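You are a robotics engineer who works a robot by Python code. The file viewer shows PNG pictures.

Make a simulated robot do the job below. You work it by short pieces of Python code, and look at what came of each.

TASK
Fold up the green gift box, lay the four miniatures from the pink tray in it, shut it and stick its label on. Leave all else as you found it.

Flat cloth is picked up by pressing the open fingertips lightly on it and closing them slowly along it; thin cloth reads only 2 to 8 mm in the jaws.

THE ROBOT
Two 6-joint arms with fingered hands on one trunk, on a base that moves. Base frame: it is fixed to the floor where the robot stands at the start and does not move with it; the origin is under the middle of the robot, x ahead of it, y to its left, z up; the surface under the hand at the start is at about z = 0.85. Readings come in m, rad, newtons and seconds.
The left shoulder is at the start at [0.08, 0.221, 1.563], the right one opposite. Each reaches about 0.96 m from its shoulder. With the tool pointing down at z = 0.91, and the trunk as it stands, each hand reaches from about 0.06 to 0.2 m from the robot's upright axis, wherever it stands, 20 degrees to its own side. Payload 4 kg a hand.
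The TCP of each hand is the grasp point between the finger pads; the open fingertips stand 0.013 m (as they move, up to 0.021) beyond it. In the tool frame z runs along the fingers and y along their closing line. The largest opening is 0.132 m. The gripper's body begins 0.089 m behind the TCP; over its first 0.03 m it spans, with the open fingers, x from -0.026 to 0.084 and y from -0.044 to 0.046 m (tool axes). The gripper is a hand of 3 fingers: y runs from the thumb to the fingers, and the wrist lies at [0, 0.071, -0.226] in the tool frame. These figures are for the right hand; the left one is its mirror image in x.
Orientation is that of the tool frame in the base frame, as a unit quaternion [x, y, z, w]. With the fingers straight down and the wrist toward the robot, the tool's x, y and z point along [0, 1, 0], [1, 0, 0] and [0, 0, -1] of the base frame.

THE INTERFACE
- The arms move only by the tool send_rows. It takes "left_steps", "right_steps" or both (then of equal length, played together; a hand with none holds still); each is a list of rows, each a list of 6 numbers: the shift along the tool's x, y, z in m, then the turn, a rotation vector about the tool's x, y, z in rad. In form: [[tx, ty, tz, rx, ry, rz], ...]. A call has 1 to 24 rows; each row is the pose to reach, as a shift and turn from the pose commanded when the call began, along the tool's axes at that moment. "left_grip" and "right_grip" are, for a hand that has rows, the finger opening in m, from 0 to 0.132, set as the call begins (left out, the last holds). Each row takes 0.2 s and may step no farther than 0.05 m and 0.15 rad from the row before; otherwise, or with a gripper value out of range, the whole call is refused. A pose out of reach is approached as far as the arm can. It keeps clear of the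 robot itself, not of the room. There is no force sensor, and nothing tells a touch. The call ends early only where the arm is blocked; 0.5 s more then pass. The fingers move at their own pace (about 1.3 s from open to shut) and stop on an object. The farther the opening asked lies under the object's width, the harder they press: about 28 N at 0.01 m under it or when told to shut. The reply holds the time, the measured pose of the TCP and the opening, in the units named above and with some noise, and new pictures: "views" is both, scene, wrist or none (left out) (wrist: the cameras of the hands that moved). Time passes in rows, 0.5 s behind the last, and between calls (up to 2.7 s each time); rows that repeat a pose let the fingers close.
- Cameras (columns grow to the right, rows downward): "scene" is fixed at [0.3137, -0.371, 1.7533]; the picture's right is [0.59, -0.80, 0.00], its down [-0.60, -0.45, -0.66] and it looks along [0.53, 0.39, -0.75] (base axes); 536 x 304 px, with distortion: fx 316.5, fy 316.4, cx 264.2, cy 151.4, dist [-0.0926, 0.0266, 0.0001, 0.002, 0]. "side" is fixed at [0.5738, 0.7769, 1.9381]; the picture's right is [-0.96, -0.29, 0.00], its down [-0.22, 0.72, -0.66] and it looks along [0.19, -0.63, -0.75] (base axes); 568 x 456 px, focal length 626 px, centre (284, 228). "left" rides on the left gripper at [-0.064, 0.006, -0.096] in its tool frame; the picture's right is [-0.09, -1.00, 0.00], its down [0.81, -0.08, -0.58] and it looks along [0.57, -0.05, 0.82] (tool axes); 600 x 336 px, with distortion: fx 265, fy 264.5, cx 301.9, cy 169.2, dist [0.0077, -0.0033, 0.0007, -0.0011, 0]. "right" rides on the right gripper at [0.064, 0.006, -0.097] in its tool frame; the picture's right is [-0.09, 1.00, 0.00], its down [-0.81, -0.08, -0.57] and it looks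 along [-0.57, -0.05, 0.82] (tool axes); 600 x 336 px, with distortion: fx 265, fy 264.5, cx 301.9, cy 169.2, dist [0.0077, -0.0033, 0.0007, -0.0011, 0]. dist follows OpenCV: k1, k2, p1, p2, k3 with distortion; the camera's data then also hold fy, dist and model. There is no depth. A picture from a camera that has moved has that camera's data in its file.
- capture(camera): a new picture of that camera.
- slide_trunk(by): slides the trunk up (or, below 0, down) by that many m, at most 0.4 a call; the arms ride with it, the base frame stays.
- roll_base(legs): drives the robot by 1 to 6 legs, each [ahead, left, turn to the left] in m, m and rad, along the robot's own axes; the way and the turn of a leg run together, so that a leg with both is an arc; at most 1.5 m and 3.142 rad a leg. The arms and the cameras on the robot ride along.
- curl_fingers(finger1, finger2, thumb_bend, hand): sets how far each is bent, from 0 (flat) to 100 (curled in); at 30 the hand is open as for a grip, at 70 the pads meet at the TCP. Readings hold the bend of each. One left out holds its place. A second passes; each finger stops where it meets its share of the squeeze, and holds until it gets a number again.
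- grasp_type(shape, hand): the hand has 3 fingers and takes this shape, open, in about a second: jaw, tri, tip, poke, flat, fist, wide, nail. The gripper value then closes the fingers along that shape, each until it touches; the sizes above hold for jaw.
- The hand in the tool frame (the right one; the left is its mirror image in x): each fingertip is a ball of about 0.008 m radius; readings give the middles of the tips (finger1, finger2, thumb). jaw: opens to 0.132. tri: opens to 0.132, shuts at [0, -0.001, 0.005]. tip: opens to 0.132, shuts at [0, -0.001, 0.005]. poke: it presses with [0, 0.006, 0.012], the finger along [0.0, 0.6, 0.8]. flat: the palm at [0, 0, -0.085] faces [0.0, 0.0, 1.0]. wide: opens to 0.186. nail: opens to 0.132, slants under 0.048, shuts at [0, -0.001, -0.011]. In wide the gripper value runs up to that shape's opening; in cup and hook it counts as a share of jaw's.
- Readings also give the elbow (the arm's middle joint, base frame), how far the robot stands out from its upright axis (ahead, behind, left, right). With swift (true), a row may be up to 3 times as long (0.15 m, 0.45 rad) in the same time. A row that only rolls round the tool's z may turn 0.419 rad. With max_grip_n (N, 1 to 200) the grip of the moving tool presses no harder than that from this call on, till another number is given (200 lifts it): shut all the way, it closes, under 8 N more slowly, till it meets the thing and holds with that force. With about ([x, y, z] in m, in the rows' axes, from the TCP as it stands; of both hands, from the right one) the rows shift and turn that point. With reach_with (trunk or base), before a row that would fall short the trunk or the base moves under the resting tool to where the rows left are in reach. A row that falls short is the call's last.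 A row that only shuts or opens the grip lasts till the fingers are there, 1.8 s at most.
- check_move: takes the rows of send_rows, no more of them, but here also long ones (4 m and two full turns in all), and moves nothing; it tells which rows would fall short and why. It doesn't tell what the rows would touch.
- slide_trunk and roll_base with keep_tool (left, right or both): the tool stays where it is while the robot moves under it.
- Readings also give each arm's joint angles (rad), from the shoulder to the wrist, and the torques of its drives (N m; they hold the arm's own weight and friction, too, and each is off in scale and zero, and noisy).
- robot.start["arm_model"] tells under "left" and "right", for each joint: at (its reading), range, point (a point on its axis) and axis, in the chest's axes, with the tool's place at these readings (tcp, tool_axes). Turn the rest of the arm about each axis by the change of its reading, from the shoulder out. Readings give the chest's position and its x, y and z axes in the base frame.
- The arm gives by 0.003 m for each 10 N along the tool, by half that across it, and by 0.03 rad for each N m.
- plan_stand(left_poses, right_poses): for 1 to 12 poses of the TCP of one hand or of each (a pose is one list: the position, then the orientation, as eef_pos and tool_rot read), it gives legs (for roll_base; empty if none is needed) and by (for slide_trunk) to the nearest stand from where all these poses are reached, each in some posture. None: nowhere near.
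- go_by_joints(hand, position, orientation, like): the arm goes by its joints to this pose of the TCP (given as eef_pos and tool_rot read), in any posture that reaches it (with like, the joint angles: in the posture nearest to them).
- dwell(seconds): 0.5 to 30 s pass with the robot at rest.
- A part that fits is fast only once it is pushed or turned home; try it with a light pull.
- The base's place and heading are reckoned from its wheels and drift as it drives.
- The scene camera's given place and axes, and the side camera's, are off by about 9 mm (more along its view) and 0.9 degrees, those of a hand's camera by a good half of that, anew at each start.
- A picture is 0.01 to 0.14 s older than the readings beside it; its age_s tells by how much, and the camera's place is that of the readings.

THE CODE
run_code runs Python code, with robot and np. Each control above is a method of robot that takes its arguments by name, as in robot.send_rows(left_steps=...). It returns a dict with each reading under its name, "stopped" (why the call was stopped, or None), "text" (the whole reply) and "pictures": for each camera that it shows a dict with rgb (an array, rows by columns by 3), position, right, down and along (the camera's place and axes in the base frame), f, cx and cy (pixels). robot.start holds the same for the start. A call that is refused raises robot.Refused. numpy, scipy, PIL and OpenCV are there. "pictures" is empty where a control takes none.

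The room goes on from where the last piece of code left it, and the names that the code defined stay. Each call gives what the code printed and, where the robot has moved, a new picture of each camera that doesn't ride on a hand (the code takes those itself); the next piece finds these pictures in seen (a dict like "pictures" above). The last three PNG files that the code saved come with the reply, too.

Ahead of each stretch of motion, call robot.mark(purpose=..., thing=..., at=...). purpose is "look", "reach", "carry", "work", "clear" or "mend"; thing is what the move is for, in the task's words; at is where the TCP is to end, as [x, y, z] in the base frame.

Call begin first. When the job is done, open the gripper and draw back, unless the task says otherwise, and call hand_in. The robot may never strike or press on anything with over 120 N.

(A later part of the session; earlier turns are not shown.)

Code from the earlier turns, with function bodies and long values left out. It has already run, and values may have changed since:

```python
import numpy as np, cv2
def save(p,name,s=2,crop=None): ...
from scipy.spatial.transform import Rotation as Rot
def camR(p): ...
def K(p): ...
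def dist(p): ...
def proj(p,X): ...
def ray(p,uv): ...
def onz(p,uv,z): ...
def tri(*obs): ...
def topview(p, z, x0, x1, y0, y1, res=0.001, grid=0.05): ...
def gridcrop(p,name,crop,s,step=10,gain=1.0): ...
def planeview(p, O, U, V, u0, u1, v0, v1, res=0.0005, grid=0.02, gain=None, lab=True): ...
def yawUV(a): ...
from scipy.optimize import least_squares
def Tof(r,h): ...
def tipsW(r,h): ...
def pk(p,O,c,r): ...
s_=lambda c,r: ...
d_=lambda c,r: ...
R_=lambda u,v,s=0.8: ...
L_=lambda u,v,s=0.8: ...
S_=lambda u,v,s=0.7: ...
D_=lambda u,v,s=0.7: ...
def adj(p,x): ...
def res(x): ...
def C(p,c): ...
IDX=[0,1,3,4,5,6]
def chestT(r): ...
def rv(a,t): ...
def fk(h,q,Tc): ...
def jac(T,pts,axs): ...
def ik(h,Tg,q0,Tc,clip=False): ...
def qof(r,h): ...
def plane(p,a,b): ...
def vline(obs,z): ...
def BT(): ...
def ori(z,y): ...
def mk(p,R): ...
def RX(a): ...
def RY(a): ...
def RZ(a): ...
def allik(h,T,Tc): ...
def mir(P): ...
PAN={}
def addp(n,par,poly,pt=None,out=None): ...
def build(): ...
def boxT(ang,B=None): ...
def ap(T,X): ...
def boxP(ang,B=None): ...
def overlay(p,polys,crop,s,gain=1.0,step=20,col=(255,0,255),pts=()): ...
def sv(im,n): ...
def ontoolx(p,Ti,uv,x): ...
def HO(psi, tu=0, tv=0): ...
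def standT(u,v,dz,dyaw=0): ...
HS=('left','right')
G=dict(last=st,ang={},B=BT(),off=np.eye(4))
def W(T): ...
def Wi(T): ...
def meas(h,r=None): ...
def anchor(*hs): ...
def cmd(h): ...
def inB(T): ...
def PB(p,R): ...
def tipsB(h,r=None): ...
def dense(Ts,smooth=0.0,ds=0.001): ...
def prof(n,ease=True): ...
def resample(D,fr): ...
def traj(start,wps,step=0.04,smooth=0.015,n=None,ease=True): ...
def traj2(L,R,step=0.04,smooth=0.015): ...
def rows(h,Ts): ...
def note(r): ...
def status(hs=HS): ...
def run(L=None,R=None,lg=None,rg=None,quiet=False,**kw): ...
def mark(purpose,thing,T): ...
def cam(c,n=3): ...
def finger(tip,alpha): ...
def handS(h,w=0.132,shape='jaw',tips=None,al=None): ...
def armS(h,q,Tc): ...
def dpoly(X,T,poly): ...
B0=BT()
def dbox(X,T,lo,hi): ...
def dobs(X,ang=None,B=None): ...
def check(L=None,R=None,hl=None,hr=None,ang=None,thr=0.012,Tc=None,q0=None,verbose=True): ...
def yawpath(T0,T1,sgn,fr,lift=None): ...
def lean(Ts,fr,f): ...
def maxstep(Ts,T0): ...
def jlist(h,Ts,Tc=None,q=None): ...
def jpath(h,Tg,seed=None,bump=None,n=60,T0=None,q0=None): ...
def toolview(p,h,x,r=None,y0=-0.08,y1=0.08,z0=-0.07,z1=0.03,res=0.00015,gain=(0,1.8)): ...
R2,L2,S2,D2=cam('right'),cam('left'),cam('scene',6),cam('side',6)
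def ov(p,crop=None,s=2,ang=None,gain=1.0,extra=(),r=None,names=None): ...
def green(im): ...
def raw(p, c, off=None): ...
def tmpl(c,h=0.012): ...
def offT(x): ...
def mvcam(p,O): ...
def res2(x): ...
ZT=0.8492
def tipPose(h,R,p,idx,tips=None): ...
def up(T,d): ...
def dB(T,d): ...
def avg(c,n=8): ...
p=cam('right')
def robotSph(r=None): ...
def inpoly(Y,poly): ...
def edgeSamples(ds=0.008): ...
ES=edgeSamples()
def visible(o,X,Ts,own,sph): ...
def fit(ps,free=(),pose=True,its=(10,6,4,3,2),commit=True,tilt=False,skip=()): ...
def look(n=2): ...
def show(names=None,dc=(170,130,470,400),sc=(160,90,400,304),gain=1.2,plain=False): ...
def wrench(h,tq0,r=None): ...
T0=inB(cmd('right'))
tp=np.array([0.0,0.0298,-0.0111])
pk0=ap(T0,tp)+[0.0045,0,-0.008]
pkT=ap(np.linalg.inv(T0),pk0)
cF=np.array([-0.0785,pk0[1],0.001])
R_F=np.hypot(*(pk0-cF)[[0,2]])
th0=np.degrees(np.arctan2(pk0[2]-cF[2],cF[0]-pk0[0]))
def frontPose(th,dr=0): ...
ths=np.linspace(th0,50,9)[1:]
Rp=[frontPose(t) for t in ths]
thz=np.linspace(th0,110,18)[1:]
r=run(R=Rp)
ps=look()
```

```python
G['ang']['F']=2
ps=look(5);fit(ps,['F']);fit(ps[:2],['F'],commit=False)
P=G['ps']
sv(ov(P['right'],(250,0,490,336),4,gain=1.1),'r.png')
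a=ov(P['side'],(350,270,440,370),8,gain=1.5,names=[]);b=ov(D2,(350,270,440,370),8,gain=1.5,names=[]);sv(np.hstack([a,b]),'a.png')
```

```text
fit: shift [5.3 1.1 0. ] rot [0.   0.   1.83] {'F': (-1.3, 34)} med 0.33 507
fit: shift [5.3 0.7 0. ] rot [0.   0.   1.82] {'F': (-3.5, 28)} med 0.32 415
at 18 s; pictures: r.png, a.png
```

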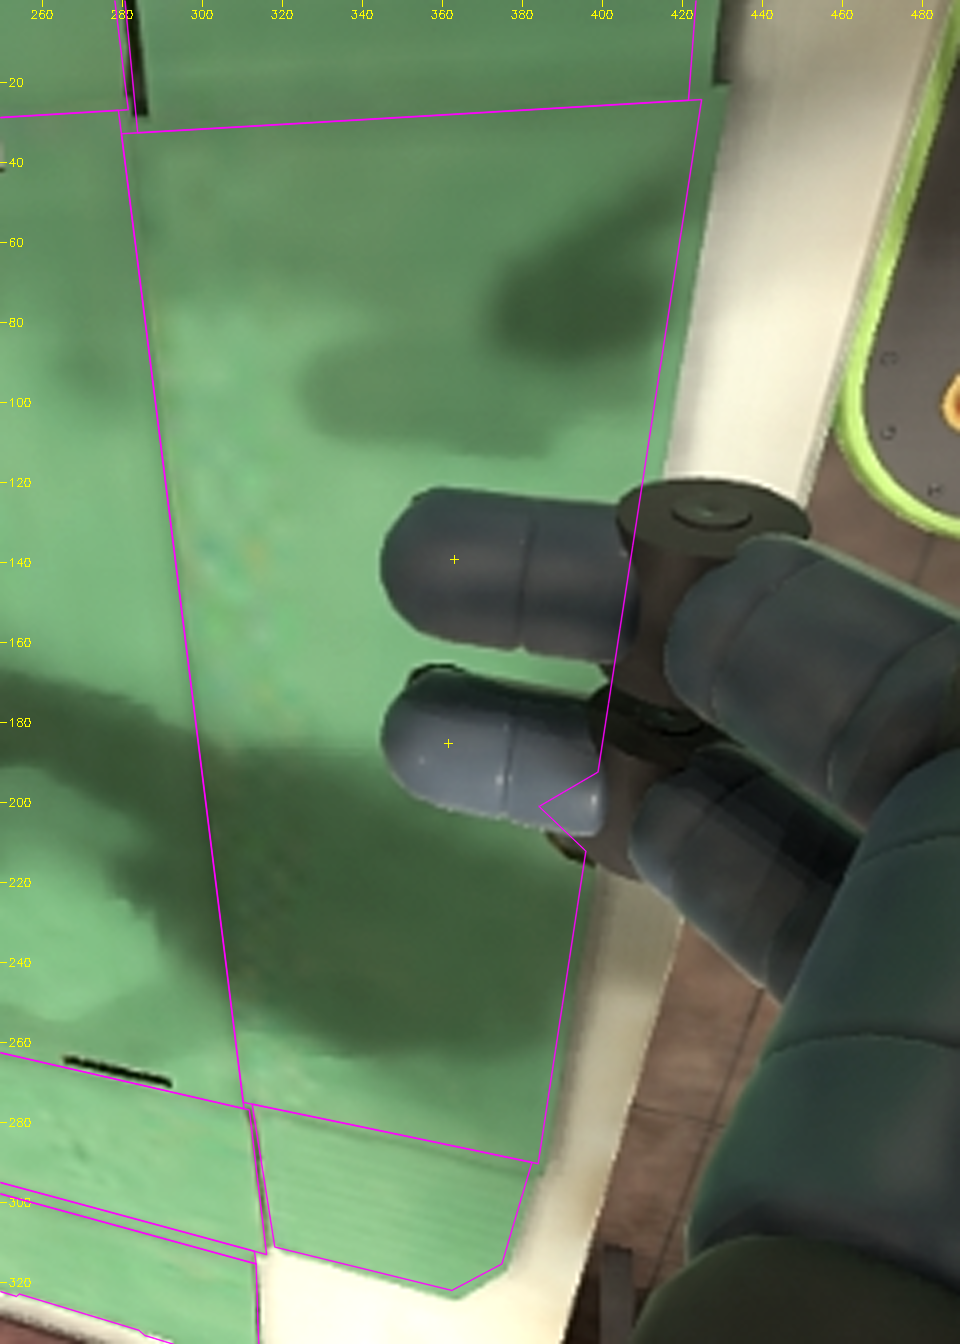

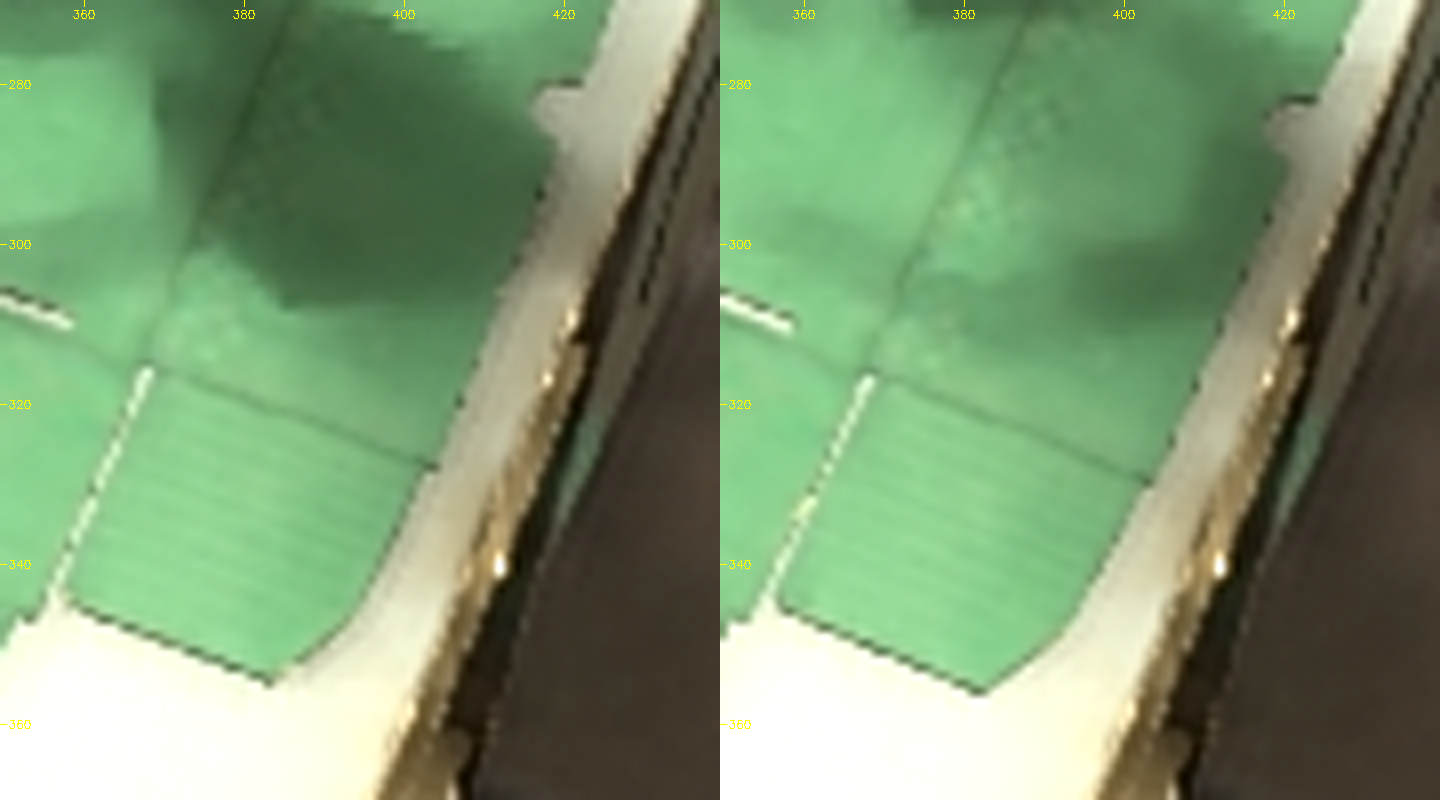

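```python
G['ang']['F']=0
# table front edge in the present box frame
p=G['ps']['right'];print(ap(np.linalg.inv(G['B']),onz(p,[[471,20],[452,122],[400,300]],ZT)),ap(np.linalg.inv(G['B']),onz(p,[[430,25],[416,115],[388,285]],ZT+0.002)))
Bold=G['B'].copy();Bn=dB(Bold,[-0.046,0,0])
TLn=dB(cmd('left'),[-0.048,0,0.001])
RR=HO(180,24)
A=tipPose('right',RR,[-0.212,-0.07,0.035],[0,1]);Bq=tipPose('right',RR,[-0.222,-0.07,-0.004],[0,1]);Cq=tipPose('right',RR,[-0.219,-0.07,-0.011],[0,1])
Lp=traj(cmd('left'),[TLn],n=7);Rp=traj(cmd('right'),[A,Bq,Cq],n=7,smooth=0.008)
G['B']=Bn;check(Lp,Rp);G['B']=Bold
print(robot.check_move(left_steps=rows('left',Lp),right_steps=rows('right',Rp))['text'][:400])
```

```text
[[-0.1753 -0.1198  0.    ]
 [-0.1781 -0.0677  0.    ]
 [-0.1718  0.1284  0.    ]] [[-0.1577 -0.1189  0.002 ]
 [-0.1581 -0.0721  0.002 ]
 [-0.1582  0.1041  0.002 ]]
n 7 jointmargin {'left': (0.19, 4, 6), 'right': (0.55, 2, 2)} maxdq {'left': 0.03, 'right': 0.14} qend {'left': [-0.5, 0.25, 1.37, -0.66, -1.81, -1.18], 'right': [-0.83, -0.47, 1.87, -1.1, -0.82, -1.78]}
   l f1-base -3@0 ; l th-base -3@0 ; l f1-table -1@0 ; l th-table -1@0 ; l f2-base -1@0 ; l f2-table 1@0 ; r th-F 5@6 ; l f2-B 5@0 ; r th-table 7@6 ; l th-B 9@0 ; r f1-F 10@5 ; r f2-F 10@5 ; l th-SL 12@0 ; LR - 54@0,fore,body
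every row is in reach
left fingertips at the last pose, as now bent (base frame): [[0.643, -0.063, 0.856], [0.667, -0.066, 0.858], [0.672, 0.021, 0.856]]
right fingertips at the last pose, as now bent (base frame): [[0.462, -0.138, 0.837], [0.465, -0.114, 0.836], [0.518, -0.133, 0.862]]
at 18 s; pictures: scene, side
```

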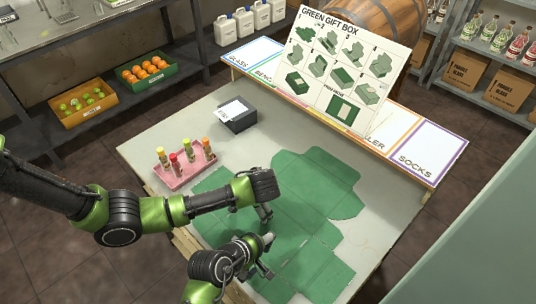

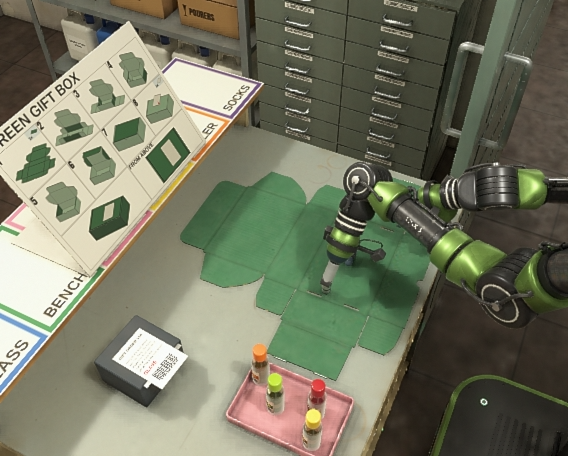

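```python
mark('mend','green gift box: slide its front wall over the table edge',TLn)
r=run(Lp,Rp)
G['B']=Bn
ps=look();fit(ps,[]);show();status()
```

```text
left t 21.4 pos [-30.2  56.1  19.8] err [ 1.2 -2.3  6.7] rot [ 0.3 -0.3 -0.4] w 0.0687 tips [[-44.2, 14.7, 15.1], [-21.8, 13.7, 16.5], [-26.1, 99.2, 14.8]] q [-0.5   0.23  1.41 -0.67 -1.83 -1.19] tq [ 0.94  3.42  2.06  0.72 -1.21 -0.27]
right t 21.4 pos [-185.9  -69.4  -13.1] err [ 1.3  0.4 -4.2] rot [-0.  0.  0.] w 0.0433 tips [[-217.6, -81.7, -14.8], [-217.8, -57.6, -15.6], [-163.3, -69.5, 9.6]] q [-0.86 -0.47  1.86 -1.11 -0.84 -1.76] tq [-0.27  1.15  6.26 -0.68  0.27  0.01]
fit: shift [-31.2  -0.6   0. ] rot [0.   0.   1.89] {} med 0.57 174
left t 21.4 pos [ 6.4 56.6 19.8] err [ 1.2 -2.3  6.7] rot [ 0.3 -0.3 -0.4] w 0.0687 tips [[-7.6, 15.2, 15.1], [14.8, 14.2, 16.5], [10.6, 99.7, 14.8]] q [-0.5   0.23  1.41 -0.67 -1.83 -1.19] tq [ 0.94  3.42  2.06  0.72 -1.21 -0.27]
right t 21.4 pos [-149.4  -68.8  -13.1] err [ 1.3  0.4 -4.2] rot [-0.  0.  0.] w 0.0433 tips [[-181.1, -81.0, -14.8], [-181.3, -56.9, -15.6], [-126.8, -68.9, 9.6]] q [-0.86 -0.47  1.86 -1.11 -0.84 -1.76] tq [-0.27  1.15  6.26 -0.68  0.27  0.01]
at 21 s; pictures: scene, side, a.png, b.png
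```

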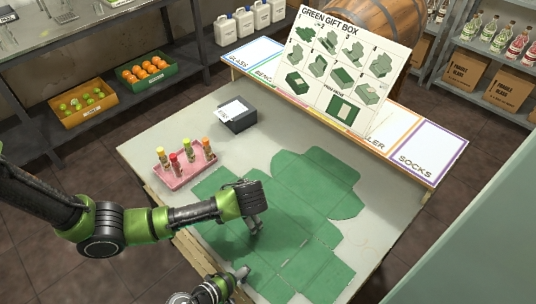

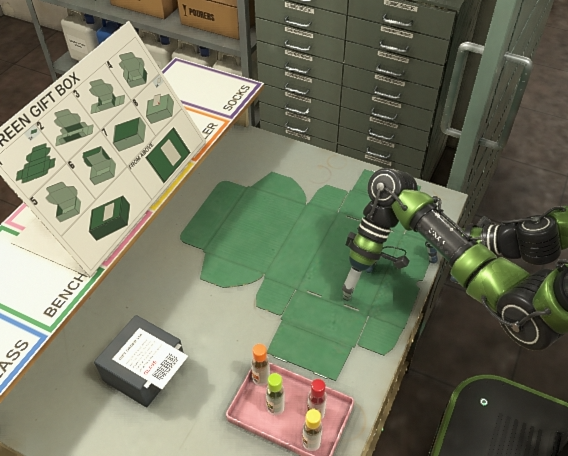

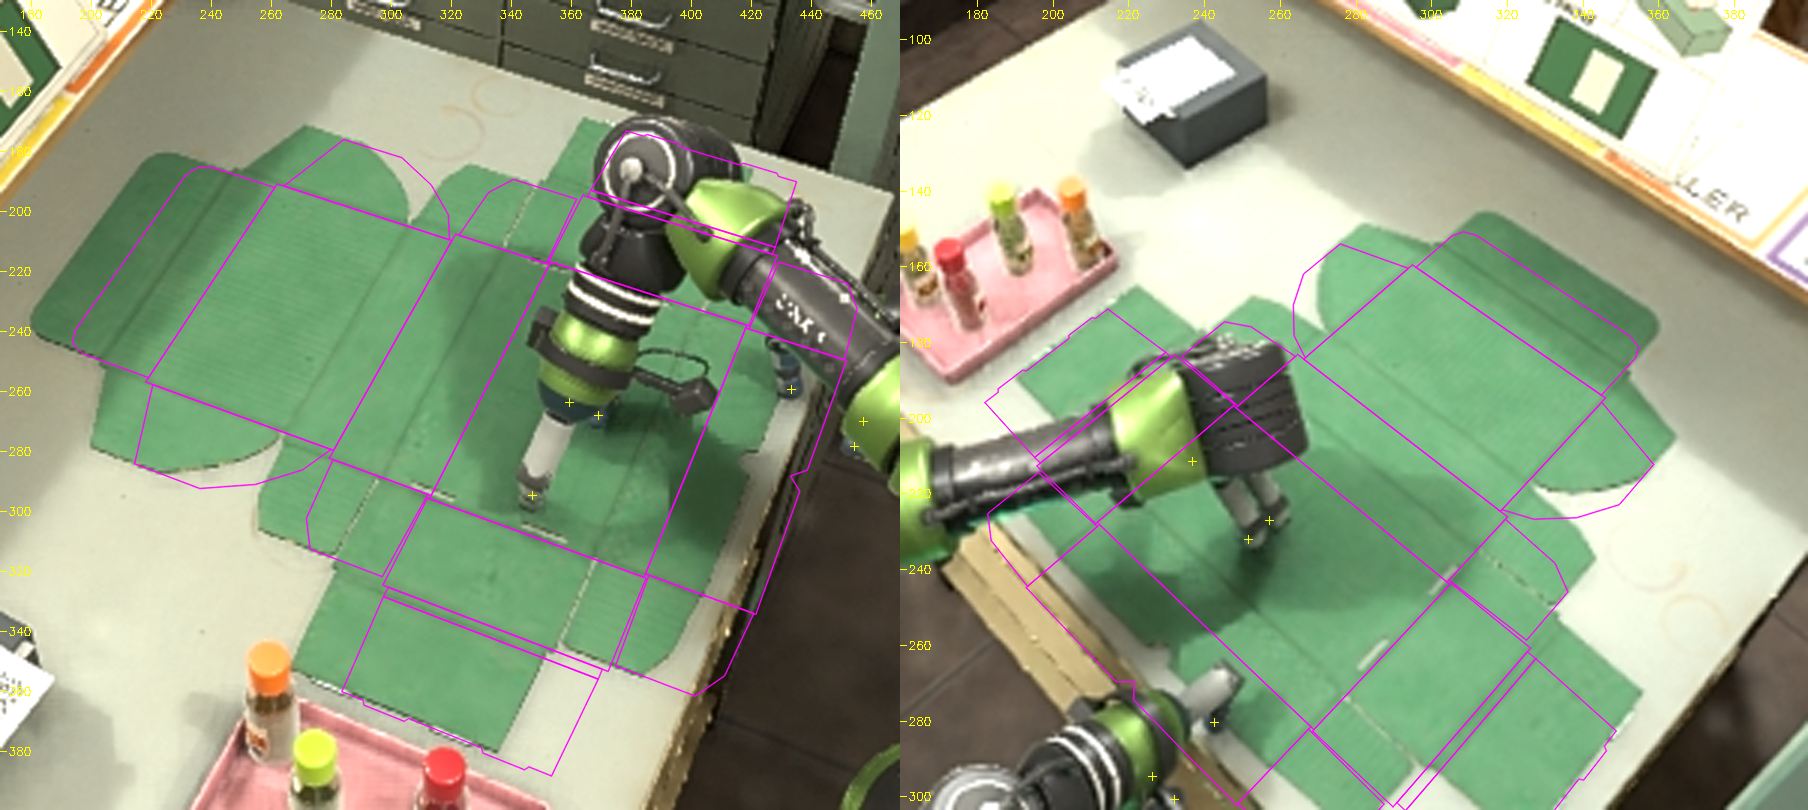

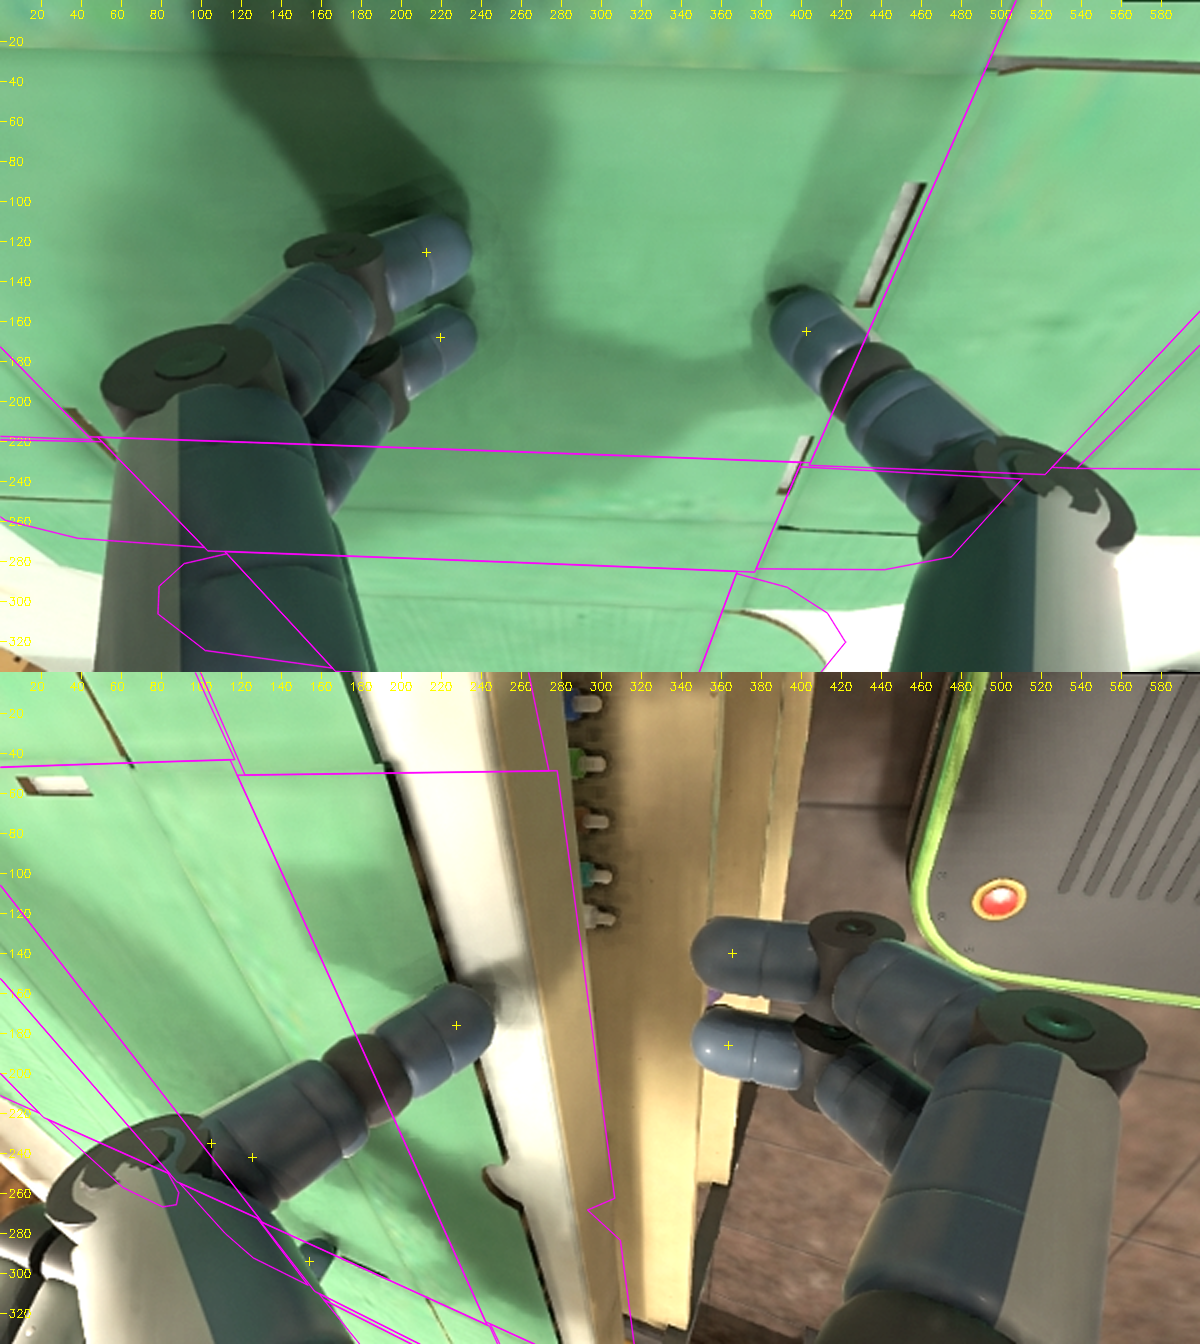

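```python
G['B']=Bold.copy();fit(ps,[])
Bold=G['B'].copy();Bn=dB(Bold,[-0.046,0,0])
anchor('right')
Rl=HO(-91,7,-0.8);tO=np.array([[-0.012,0.070,0.005],[0.012,0.070,0.005],[0,-0.071,0.004]]);tl=tO@Rl.T;print(tl)
TL1=PB([0.03,0.036,0.0115-tl[:,2].min()-0.006],Rl)
TLn=dB(TL1,[-0.049,0,0])
T0=cmd('left')
Lp=[up(T0,0.012)]+traj(up(T0,0.012),[up(dB(T0,[0.02,-0.007,0]),0.026),up(TL1,0.022),up(TL1,0.008)],n=4,smooth=0.006)+[up(TL1,0.002),TL1]+traj(TL1,[TLn],n=5)
RR=HO(180,28)
Cq=tipPose('right',RR,[-0.220,-0.092,-0.010],[0,1])
Rp=traj(cmd('right'),[up(cmd('right'),0.004),Cq],n=5,smooth=0.003)
check(Lp,Rp,hl=handS('left',0.124))
mark('mend','green gift box: slide its front wall over the table edge',TLn)
r=run(Lp,Rp,lg=0.124)
ps=look();G['B']=Bn;fit(ps,[]);show();status()
```

```text
fit: shift [4.7 1.2 0. ] rot [0.   0.   1.75] {} med 0.36 551
[[-0.0125 -0.0699 -0.0056]
 [ 0.0113 -0.0702 -0.0027]
 [ 0.0017  0.0709 -0.0048]]
n 12 jointmargin {'left': (0.16, 4, 1), 'right': (0.63, 1, 4)} maxdq {'left': 0.14, 'right': 0.04} qend {'left': [-0.53, 0.31, 1.27, -0.66, -1.82, -1.08], 'right': [-0.81, -0.52, 1.88, -1.24, -0.77, -1.66]}
   l th-base -5@6 ; l f2-base -4@6 ; l th-table -3@6 ; l f2-table -2@6 ; l f1-base -2@6 ; l f1-table 0@6 ; r th-table 5@0 ; r th-F 5@0 ; l th-SL 8@8 ; LR - 101@0,f2,th
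left t 24.5 pos [-17.2  34.9  15.5] err [ 1.8 -1.1  4.4] rot [-0.2 -0.3 -0. ] w 0.1254 tips [[-30.6, -36.0, 9.7], [-5.9, -35.6, 13.8], [-15.9, 106.6, 10.3]] q [-0.53  0.3   1.31 -0.66 -1.84 -1.09] tq [ 0.07  5.71  2.86  0.79 -1.14 -0.34]
right t 24.5 pos [-188.3  -91.7   -4.3] err [0.1 0.1 1.4] rot [-0.   0.1 -0. ] w 0.043 tips [[-219.9, -103.9, -8.2], [-219.9, -79.8, -8.9], [-166.5, -91.6, 21.6]] q [-0.83 -0.53  1.89 -1.23 -0.79 -1.66] tq [ 1.03 -0.97  6.47 -0.61  0.1   0.  ]
fit: shift [-29.5  -2.    0. ] rot [0.  0.  7.1] {} med 0.39 467
left t 24.5 pos [20.5 35.3 15.5] err [ 1.7 -1.3  4.4] rot [-0.2 -0.3 -0. ] w 0.1254 tips [[0.4, -34.0, 9.7], [25.1, -35.9, 13.8], [28.4, 106.5, 10.3]] q [-0.53  0.3   1.31 -0.66 -1.84 -1.09] tq [ 0.07  5.71  2.86  0.79 -1.14 -0.34]
right t 24.5 pos [-161.8  -74.8   -4.3] err [0.1 0.1 1.4] rot [-0.   0.1 -0. ] w 0.043 tips [[-194.3, -84.0, -8.2], [-192.1, -60.0, -8.9], [-140.0, -76.7, 21.6]] q [-0.83 -0.53  1.89 -1.23 -0.79 -1.66] tq [ 1.03 -0.97  6.47 -0.61  0.1   0.  ]
at 25 s; pictures: scene, side, a.png, b.png
```

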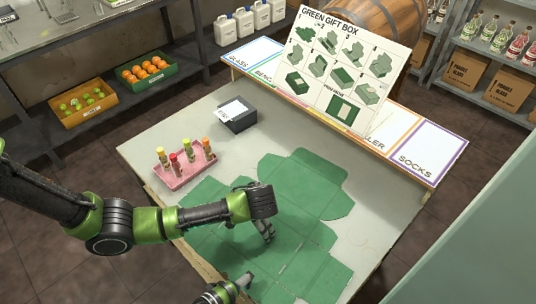

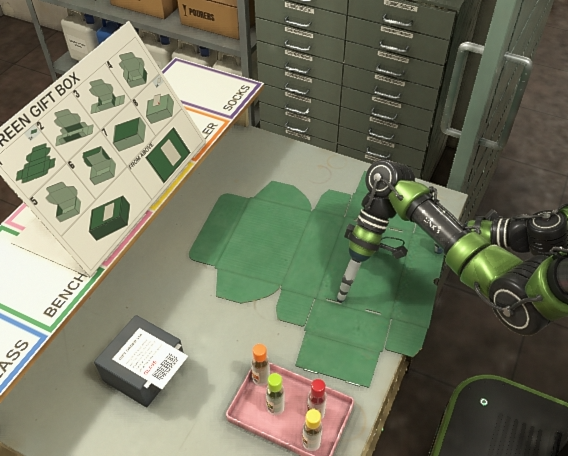

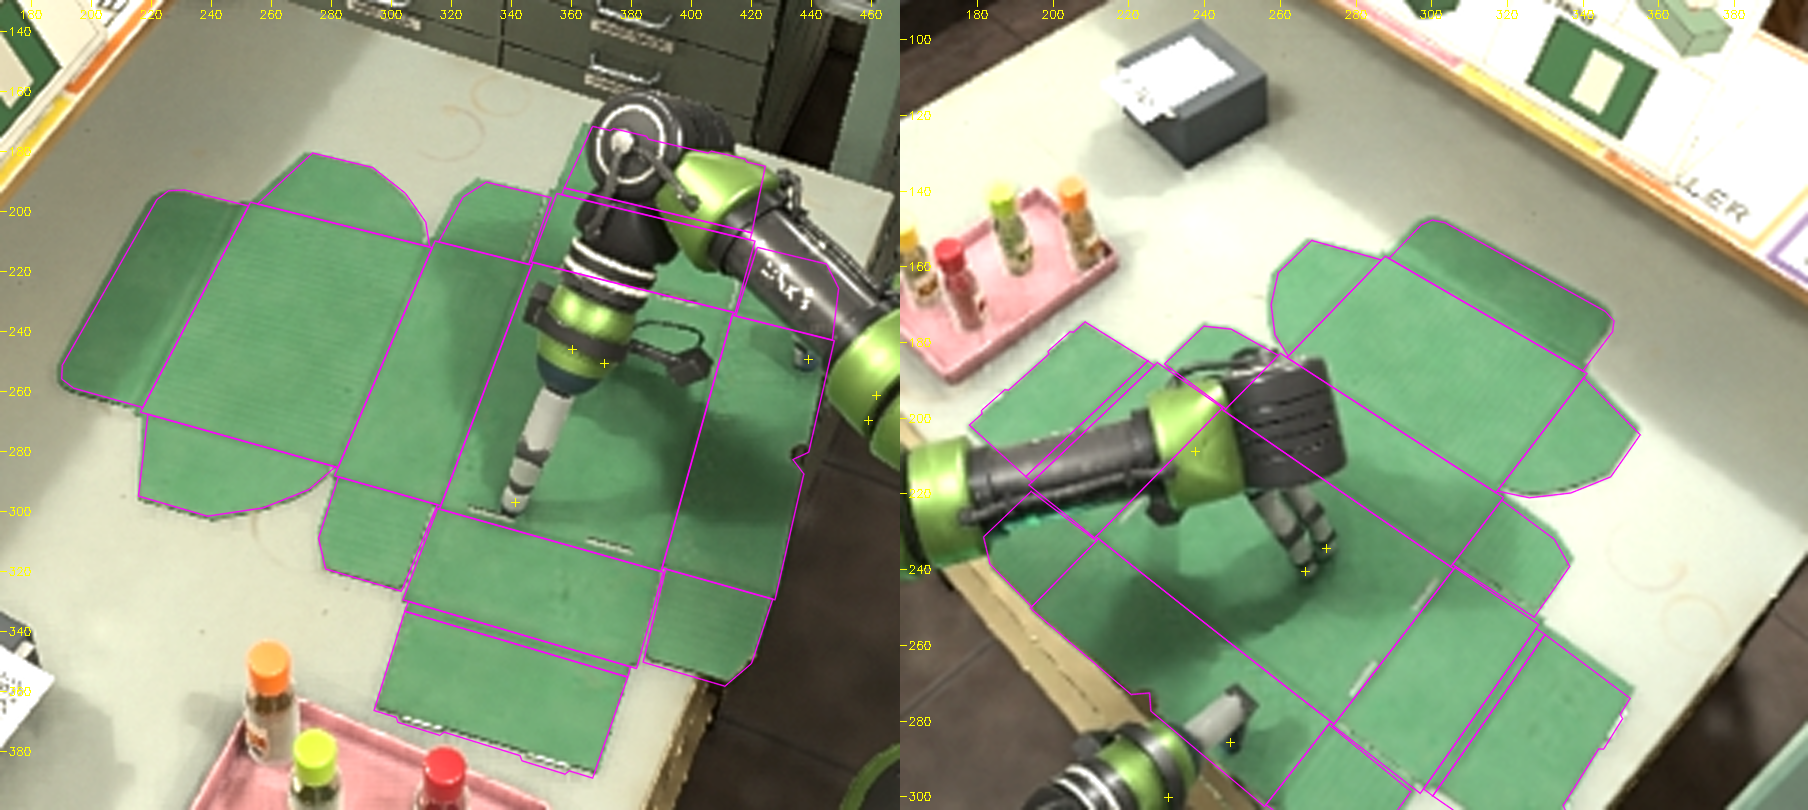

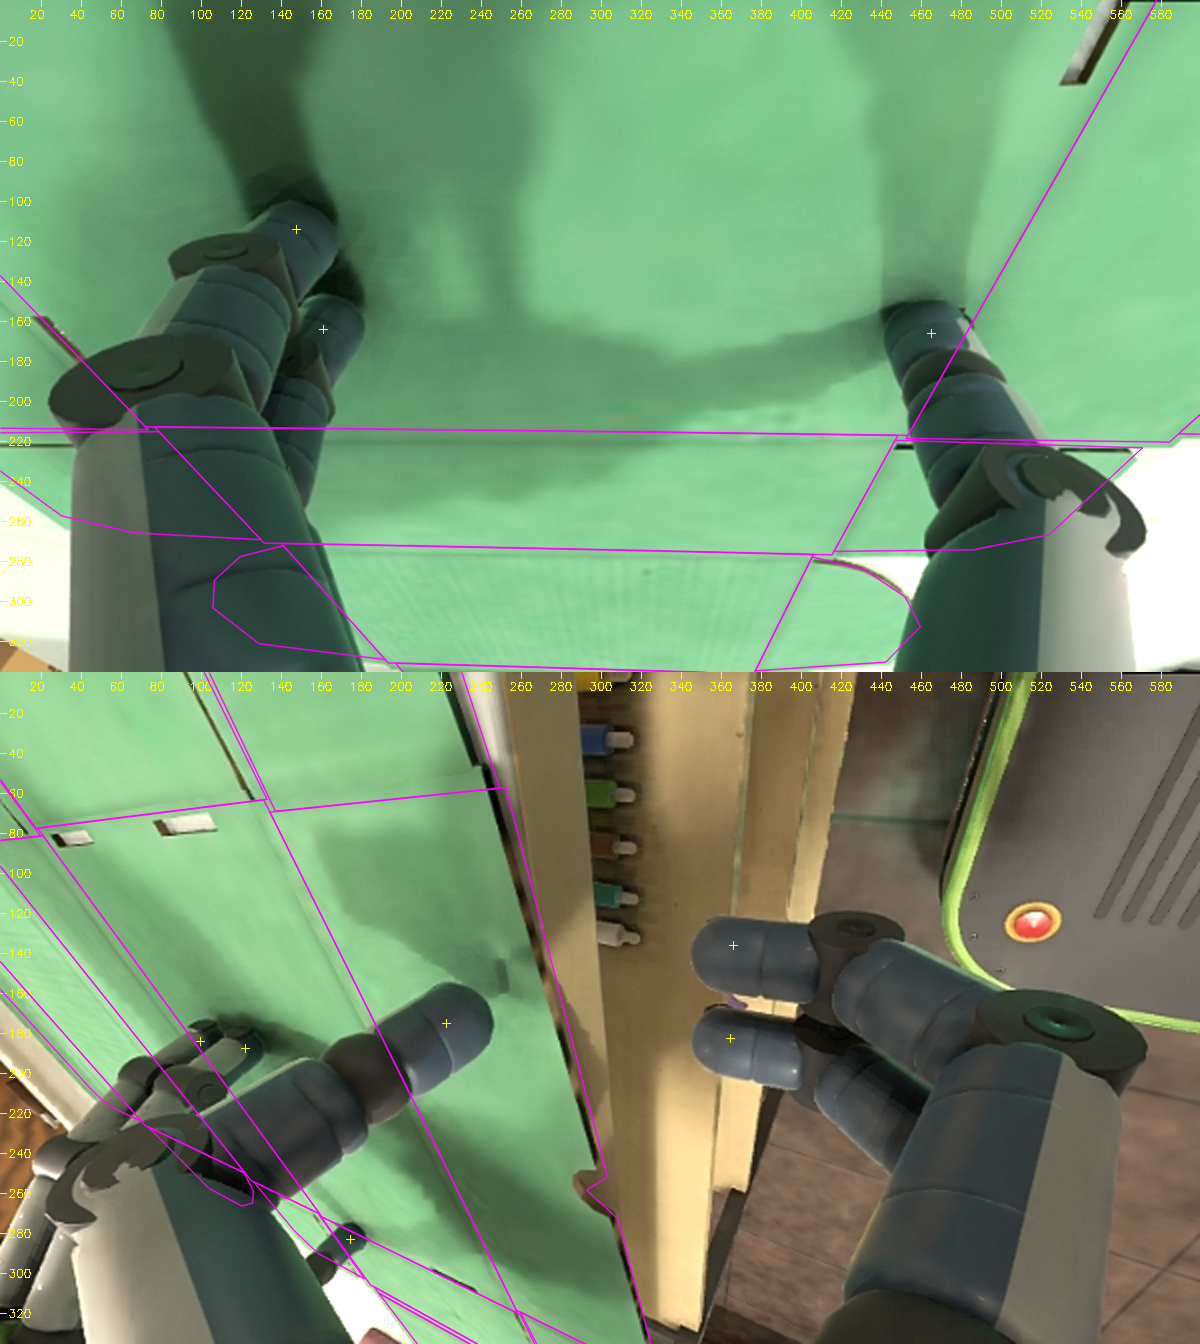

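```python
fit(ps,[])
for n in ('F',):
    P=PAN[n]['poly'];P[np.abs(P[:,0])>0.15,0]=-0.1575
ES=edgeSamples()
p=G['ps']['right'];Bi=np.linalg.inv(G['B'])
print(ap(Bi,onz(p,[[252,10],[262,70]],ZT)),ap(Bi,onz(G['ps']['side'],[[409,362],[395,400]],ZT)))
print([ap(Bi,ap(B0,[-0.168,v,0])) for v in(-0.1,0,0.06)])
def finger(tip,alpha):
    sg=1 if tip[3]>0 else -1
    y,z=tip[1]*sg,tip[2];a=np.radians(alpha);l3=0.021 if sg>0 else 0.022
    D=np.array([y+l3*np.sin(a),z-l3*np.cos(a)]);M=np.array([0.025,-0.09]);v=D-M;l1,l2=0.051,0.032;d=min(np.linalg.norm(v),l1+l2-1e-4);e=v/np.linalg.norm(v)
    l=(l1**2-l2**2+d*d)/(2*d);Pp=M+e*l+np.array([e[1],-e[0]])*np.sqrt(max(l1**2-l*l,0))
    pts=np.vstack([np.linspace(M,Pp,5)[:-1],np.linspace(Pp,D,4)[:-1],np.linspace(D,[y,z],5)])
    return np.c_[np.full(len(pts),tip[0]),pts[:,0]*sg,pts[:,1],np.r_[[0.011]*5,[0.01]*3,0.009,0.0085,0.008,0.008]]
def fw(th,v,rad=0.062,tilt=26,psi=180):
    a=np.radians(th);p=np.array([-0.0785,v,0.001])+rad*np.array([-np.cos(a),0,np.sin(a)])+0.009*np.array([-np.sin(a),0,-np.cos(a)])
    return tipPose('right',HO(psi,tilt),p,[0,1])
RR=RZ(-6)@HO(180,28)
W1=[tipPose('right',RR,p,[0,1]) for p in([-0.178,0.03,-0.0115],[-0.170,0.055,-0.0115],[-0.1465,0.055,-0.0115])]
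Rp1=traj(cmd('right'),W1,step=0.035,smooth=0.006)
W2=[tipPose('right',RR,[-0.1455,0.055,0.009],[0,1]),fw(20,0.048),fw(30,0.02),fw(42,-0.035),fw(55,-0.075),fw(70,-0.09)]+[fw(t,-0.09,tilt=24) for t in(80,90,100,108)]
Rp2=traj(Rp1[-1],W2,step=0.02,smooth=0.004)
def wallang(T):
    p=ap(inB(T),[0,0.0298,-0.0111])-[-0.0785,0,0.001];return max(0,np.degrees(np.arctan2(p[2],-p[0])+np.arcsin(0.009/np.hypot(p[0],p[2]))))
check(R=Rp1);check(R=Rp1+Rp2,ang=[{'F':wallang(T)} for T in Rp1+Rp2])
```

```text
fit: shift [-27.   -3.2   0. ] rot [0.   0.   7.96] {} med 0.4 513
[[-0.164  -0.1297  0.    ]
 [-0.1617 -0.1101  0.    ]] [[-0.1343  0.2065  0.    ]
 [-0.1247  0.2924  0.    ]]
[array([-0.1544, -0.0772,  0.    ]), array([-0.1411,  0.0219,  0.    ]), array([-0.1331,  0.0814,  0.    ])]
n 6 jointmargin {'left': (0.18, 4, 0), 'right': (0.66, 1, 0)} maxdq {'left': 0.0, 'right': 0.08} qend {'left': [-0.53, 0.31, 1.27, -0.66, -1.83, -1.08], 'right': [-1.03, -0.21, 1.65, -1.19, -1.0, -1.67]}
   l f1-base -5@0 ; l th-base -4@0 ; l f1-table -3@0 ; l th-table -2@0 ; l f2-base -1@0 ; l f2-table 1@0 ; r f1-table 1@5 ; r f1-F 1@5 ; r f2-F 1@5 ; r f2-table 2@5 ; l th-SL 5@0 ; r th-F 9@4 ; r th-table 11@4 ; LR - 15@5,cam,th
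n 20 jointmargin {'left': (0.18, 4, 0), 'right': (0.31, 5, 19)} maxdq {'left': 0.0, 'right': 0.14} qend {'left': [-0.53, 0.31, 1.27, -0.66, -1.83, -1.08], 'right': [-0.39, -0.26, 1.94, -0.4, -0.62, -2.69]}
   LR - -10@9,cam,th ; l f1-base -5@0 ; l th-base -4@0 ; l f1-table -3@0 ; l th-table -2@0 ; l f2-base -1@0 ; r f1-F -1@6 ; r f2-F -1@6 ; r f1-table 1@6 ; l f2-table 1@0 ; r f2-table 2@6 ; l th-SL 5@0 ; r th-F 9@4 ; l cam-F 10@18 ; r f1-eFR 10@17 ; r th-table 11@4
at 25 s; pictures: none, as the robot has not moved
```

```python
def fitc(ps,free=(),n=3,**k):
    for i in range(n): r=fit(ps,free,**k)
    return r
fitc(ps,[],2);Bi=np.linalg.inv(G['B'])
print([ap(Bi,ap(B0,[-0.168,v,0])) for v in(-0.1,0,0.06)])
W1=[tipPose('right',RR,p,[0,1]) for p in([-0.178,0.025,-0.0115],[-0.170,0.048,-0.0115],[-0.148,0.048,-0.0115])]
Rp1=traj(cmd('right'),W1,step=0.035,smooth=0.006)
W2=[tipPose('right',RR,[-0.147,0.048,0.010],[0,1]),fw(19,0.035),fw(22,0.0),fw(28,-0.04),fw(40,-0.072),fw(55,-0.085),fw(70,-0.088)]+[fw(t,-0.088,tilt=24) for t in(80,90,100,108)]
Rp2=traj(Rp1[-1],W2,step=0.02,smooth=0.004)
check(R=Rp1);check(R=Rp1+Rp2,ang=[{'F':wallang(T)} for T in Rp1+Rp2])
show()
```

```text
fit: shift [-26.1  -3.2   0. ] rot [0.   0.   8.04] {} med 0.3 516
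fit: shift [-26.1  -3.2   0. ] rot [0.   0.   8.04] {} med 0.29 514
[array([-0.1554, -0.0768,  0.    ]), array([-0.142 ,  0.0223,  0.    ]), array([-0.1339,  0.0817,  0.    ])]
n 5 jointmargin {'left': (0.18, 4, 0), 'right': (0.67, 1, 0)} maxdq {'left': 0.0, 'right': 0.09} qend {'left': [-0.53, 0.31, 1.27, -0.66, -1.83, -1.08], 'right': [-1.02, -0.22, 1.66, -1.19, -0.98, -1.68]}
   l f1-base -5@0 ; l th-base -4@0 ; l f1-table -3@0 ; l th-table -2@0 ; l f2-base -1@0 ; r f1-table 1@4 ; l f2-table 1@0 ; r f1-F 2@4 ; r f2-table 2@4 ; r f2-F 2@4 ; l th-SL 5@0 ; r th-F 9@3 ; r th-table 11@3 ; LR - 15@4,cam,th
n 19 jointmargin {'left': (0.18, 4, 0), 'right': (0.31, 5, 18)} maxdq {'left': 0.0, 'right': 0.14} qend {'left': [-0.53, 0.31, 1.27, -0.66, -1.83, -1.08], 'right': [-0.39, -0.26, 1.94, -0.41, -0.62, -2.69]}
   LR - -6@7,cam,th ; l f1-base -5@0 ; l th-base -4@0 ; l f1-table -3@0 ; l th-table -2@0 ; l f2-base -1@0 ; r f1-F -1@5 ; r f2-F -0@5 ; r f1-table 1@5 ; l f2-table 1@0 ; r f2-table 1@5 ; l th-SL 5@0 ; r th-F 9@3 ; l cam-F 10@17 ; r th-table 11@3 ; r f1-eFR 12@16
at 25 s; pictures: a.png, b.png
```

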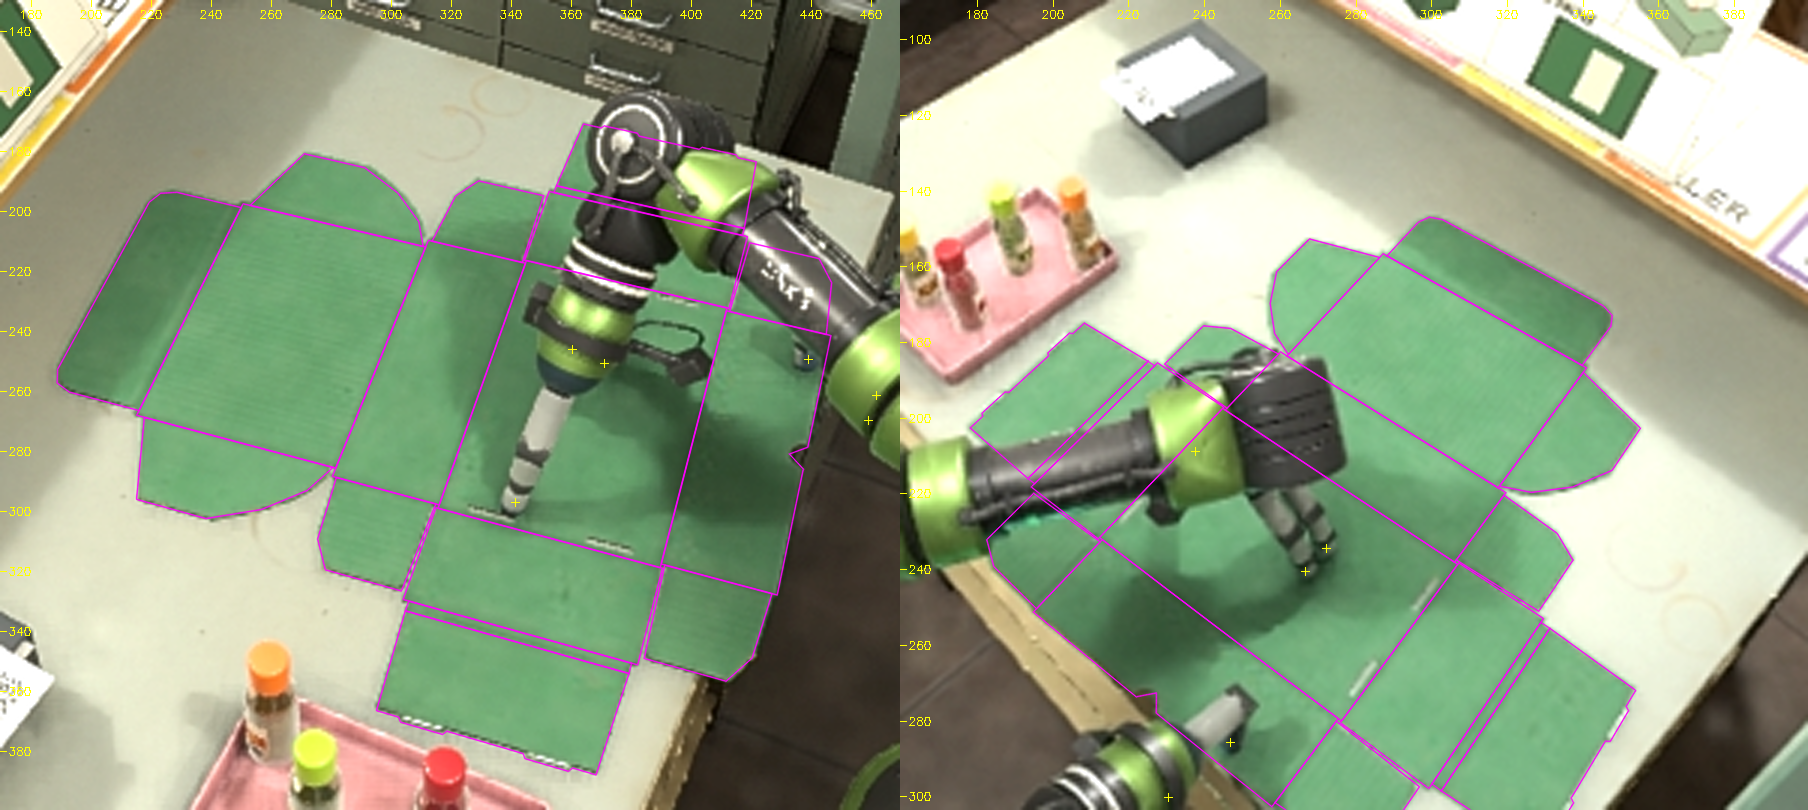

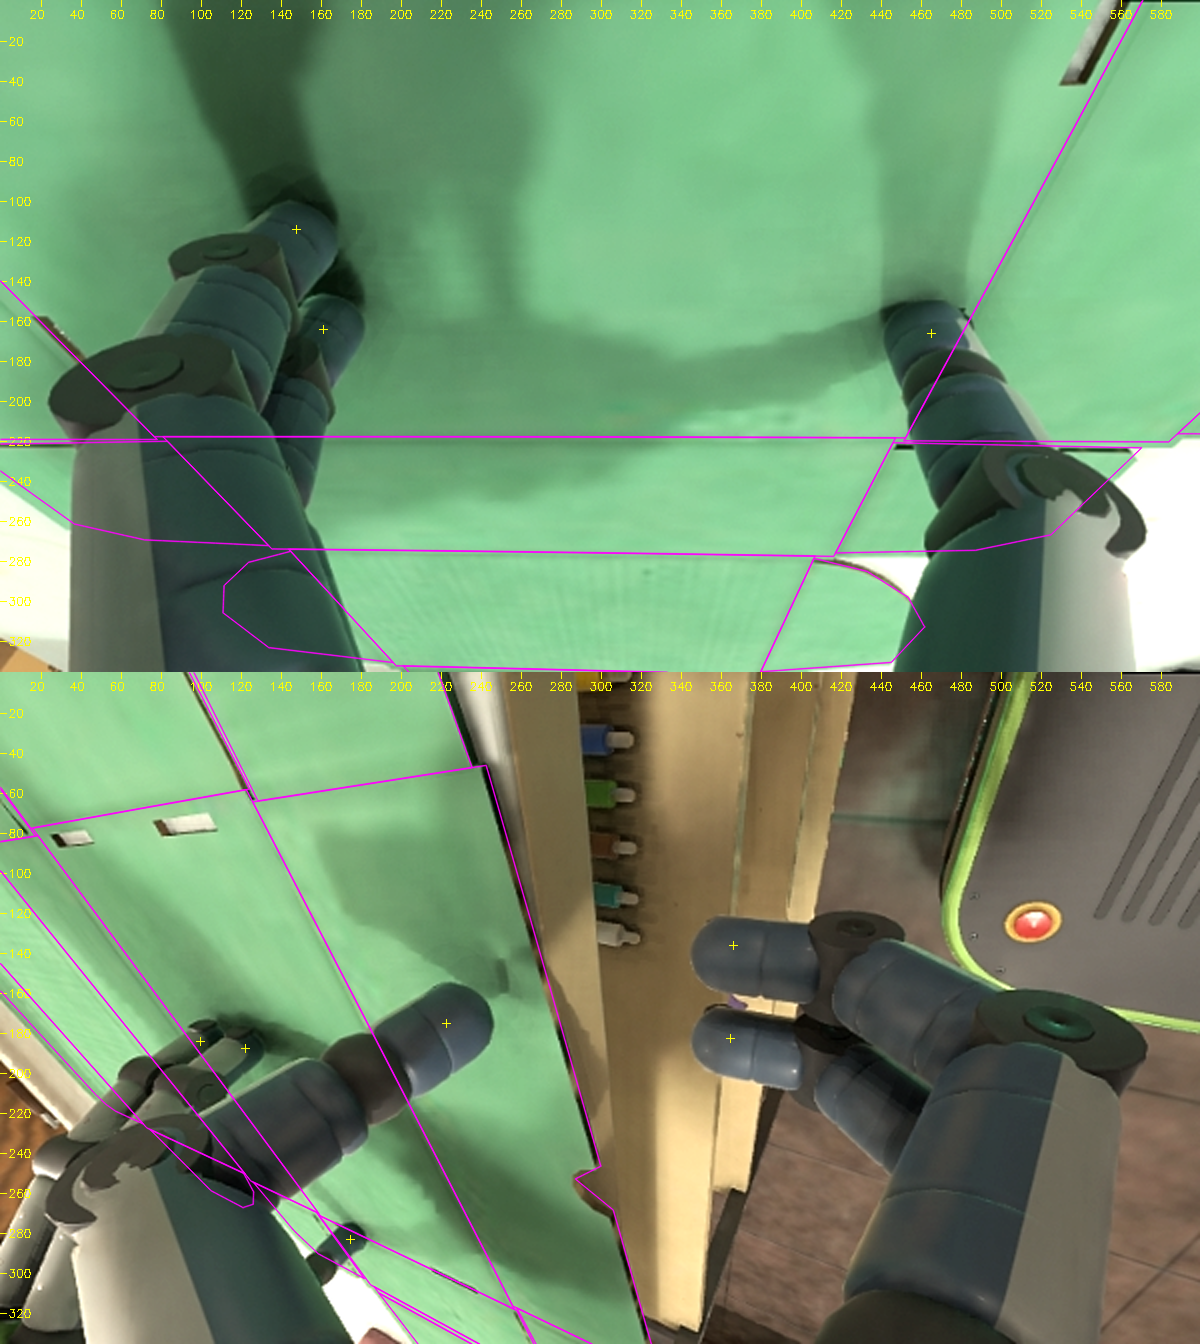

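```python
RR=RZ(-6)@HO(180,38)
W1=[tipPose('right',RR,p,[0,1]) for p in([-0.178,0.025,-0.0115],[-0.170,0.048,-0.0115],[-0.148,0.048,-0.0115])]
Rp1=traj(cmd('right'),W1,step=0.035,smooth=0.006)
W2=[tipPose('right',RR,[-0.147,0.048,0.010],[0,1]),fw(20,0.035,tilt=39),fw(23,0.0,tilt=39),fw(29,-0.04,tilt=36),fw(41,-0.072,tilt=31),fw(55,-0.085,tilt=27),fw(70,-0.088,tilt=25)]+[fw(t,-0.088,tilt=24) for t in(80,90,100,108)]
Rp2=traj(Rp1[-1],W2,step=0.022,smooth=0.004)
check(R=Rp1+Rp2,ang=[{'F':wallang(T)} for T in Rp1+Rp2])
t=robot.check_move(right_steps=rows('right',(Rp1+Rp2)[:24]))['text'];print(t[:300])
if t.startswith('every'):
    mark('reach','green gift box: front wall',Rp1[-1])
    r=run(R=Rp1)
    ps=look();show()
```

```text
n 18 jointmargin {'left': (0.18, 4, 0), 'right': (0.31, 5, 17)} maxdq {'left': 0.0, 'right': 0.3} qend {'left': [-0.53, 0.31, 1.27, -0.66, -1.83, -1.08], 'right': [-0.39, -0.26, 1.94, -0.41, -0.62, -2.69]}
   l f1-base -5@0 ; l th-base -4@0 ; l f1-table -3@0 ; l th-table -2@0 ; l f2-base -1@0 ; r f1-F -0@8 ; r f2-F -0@17 ; r f1-table 1@5 ; l f2-table 1@0 ; r f2-table 1@5 ; l th-SL 5@0 ; LR - 6@7,cam,th ; l cam-F 10@16 ; r th-F 12@0 ; r f1-eFR 12@15
every row is in reach
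right fingertips at the last pose, as now bent (base frame): [[0.587, -0.182, 0.915], [0.587, -0.158, 0.914], [0.642, -0.171, 0.94]]
right t 26.2 pos [-117.9   45.7    0. ] err [-0.1  0.7  1.8] rot [-0.2 -0.   0. ] w 0.0434 tips [[-148.9, 37.1, -9.5], [-146.9, 60.6, -10.2], [-101.1, 44.1, 29.3]] q [-1.12 -0.25  1.61 -1.44 -1.06 -1.45] tq [ 1.26  5.11  6.84 -1.02 -0.03  0.03]
at 26 s; pictures: scene, side, a.png, b.png
```

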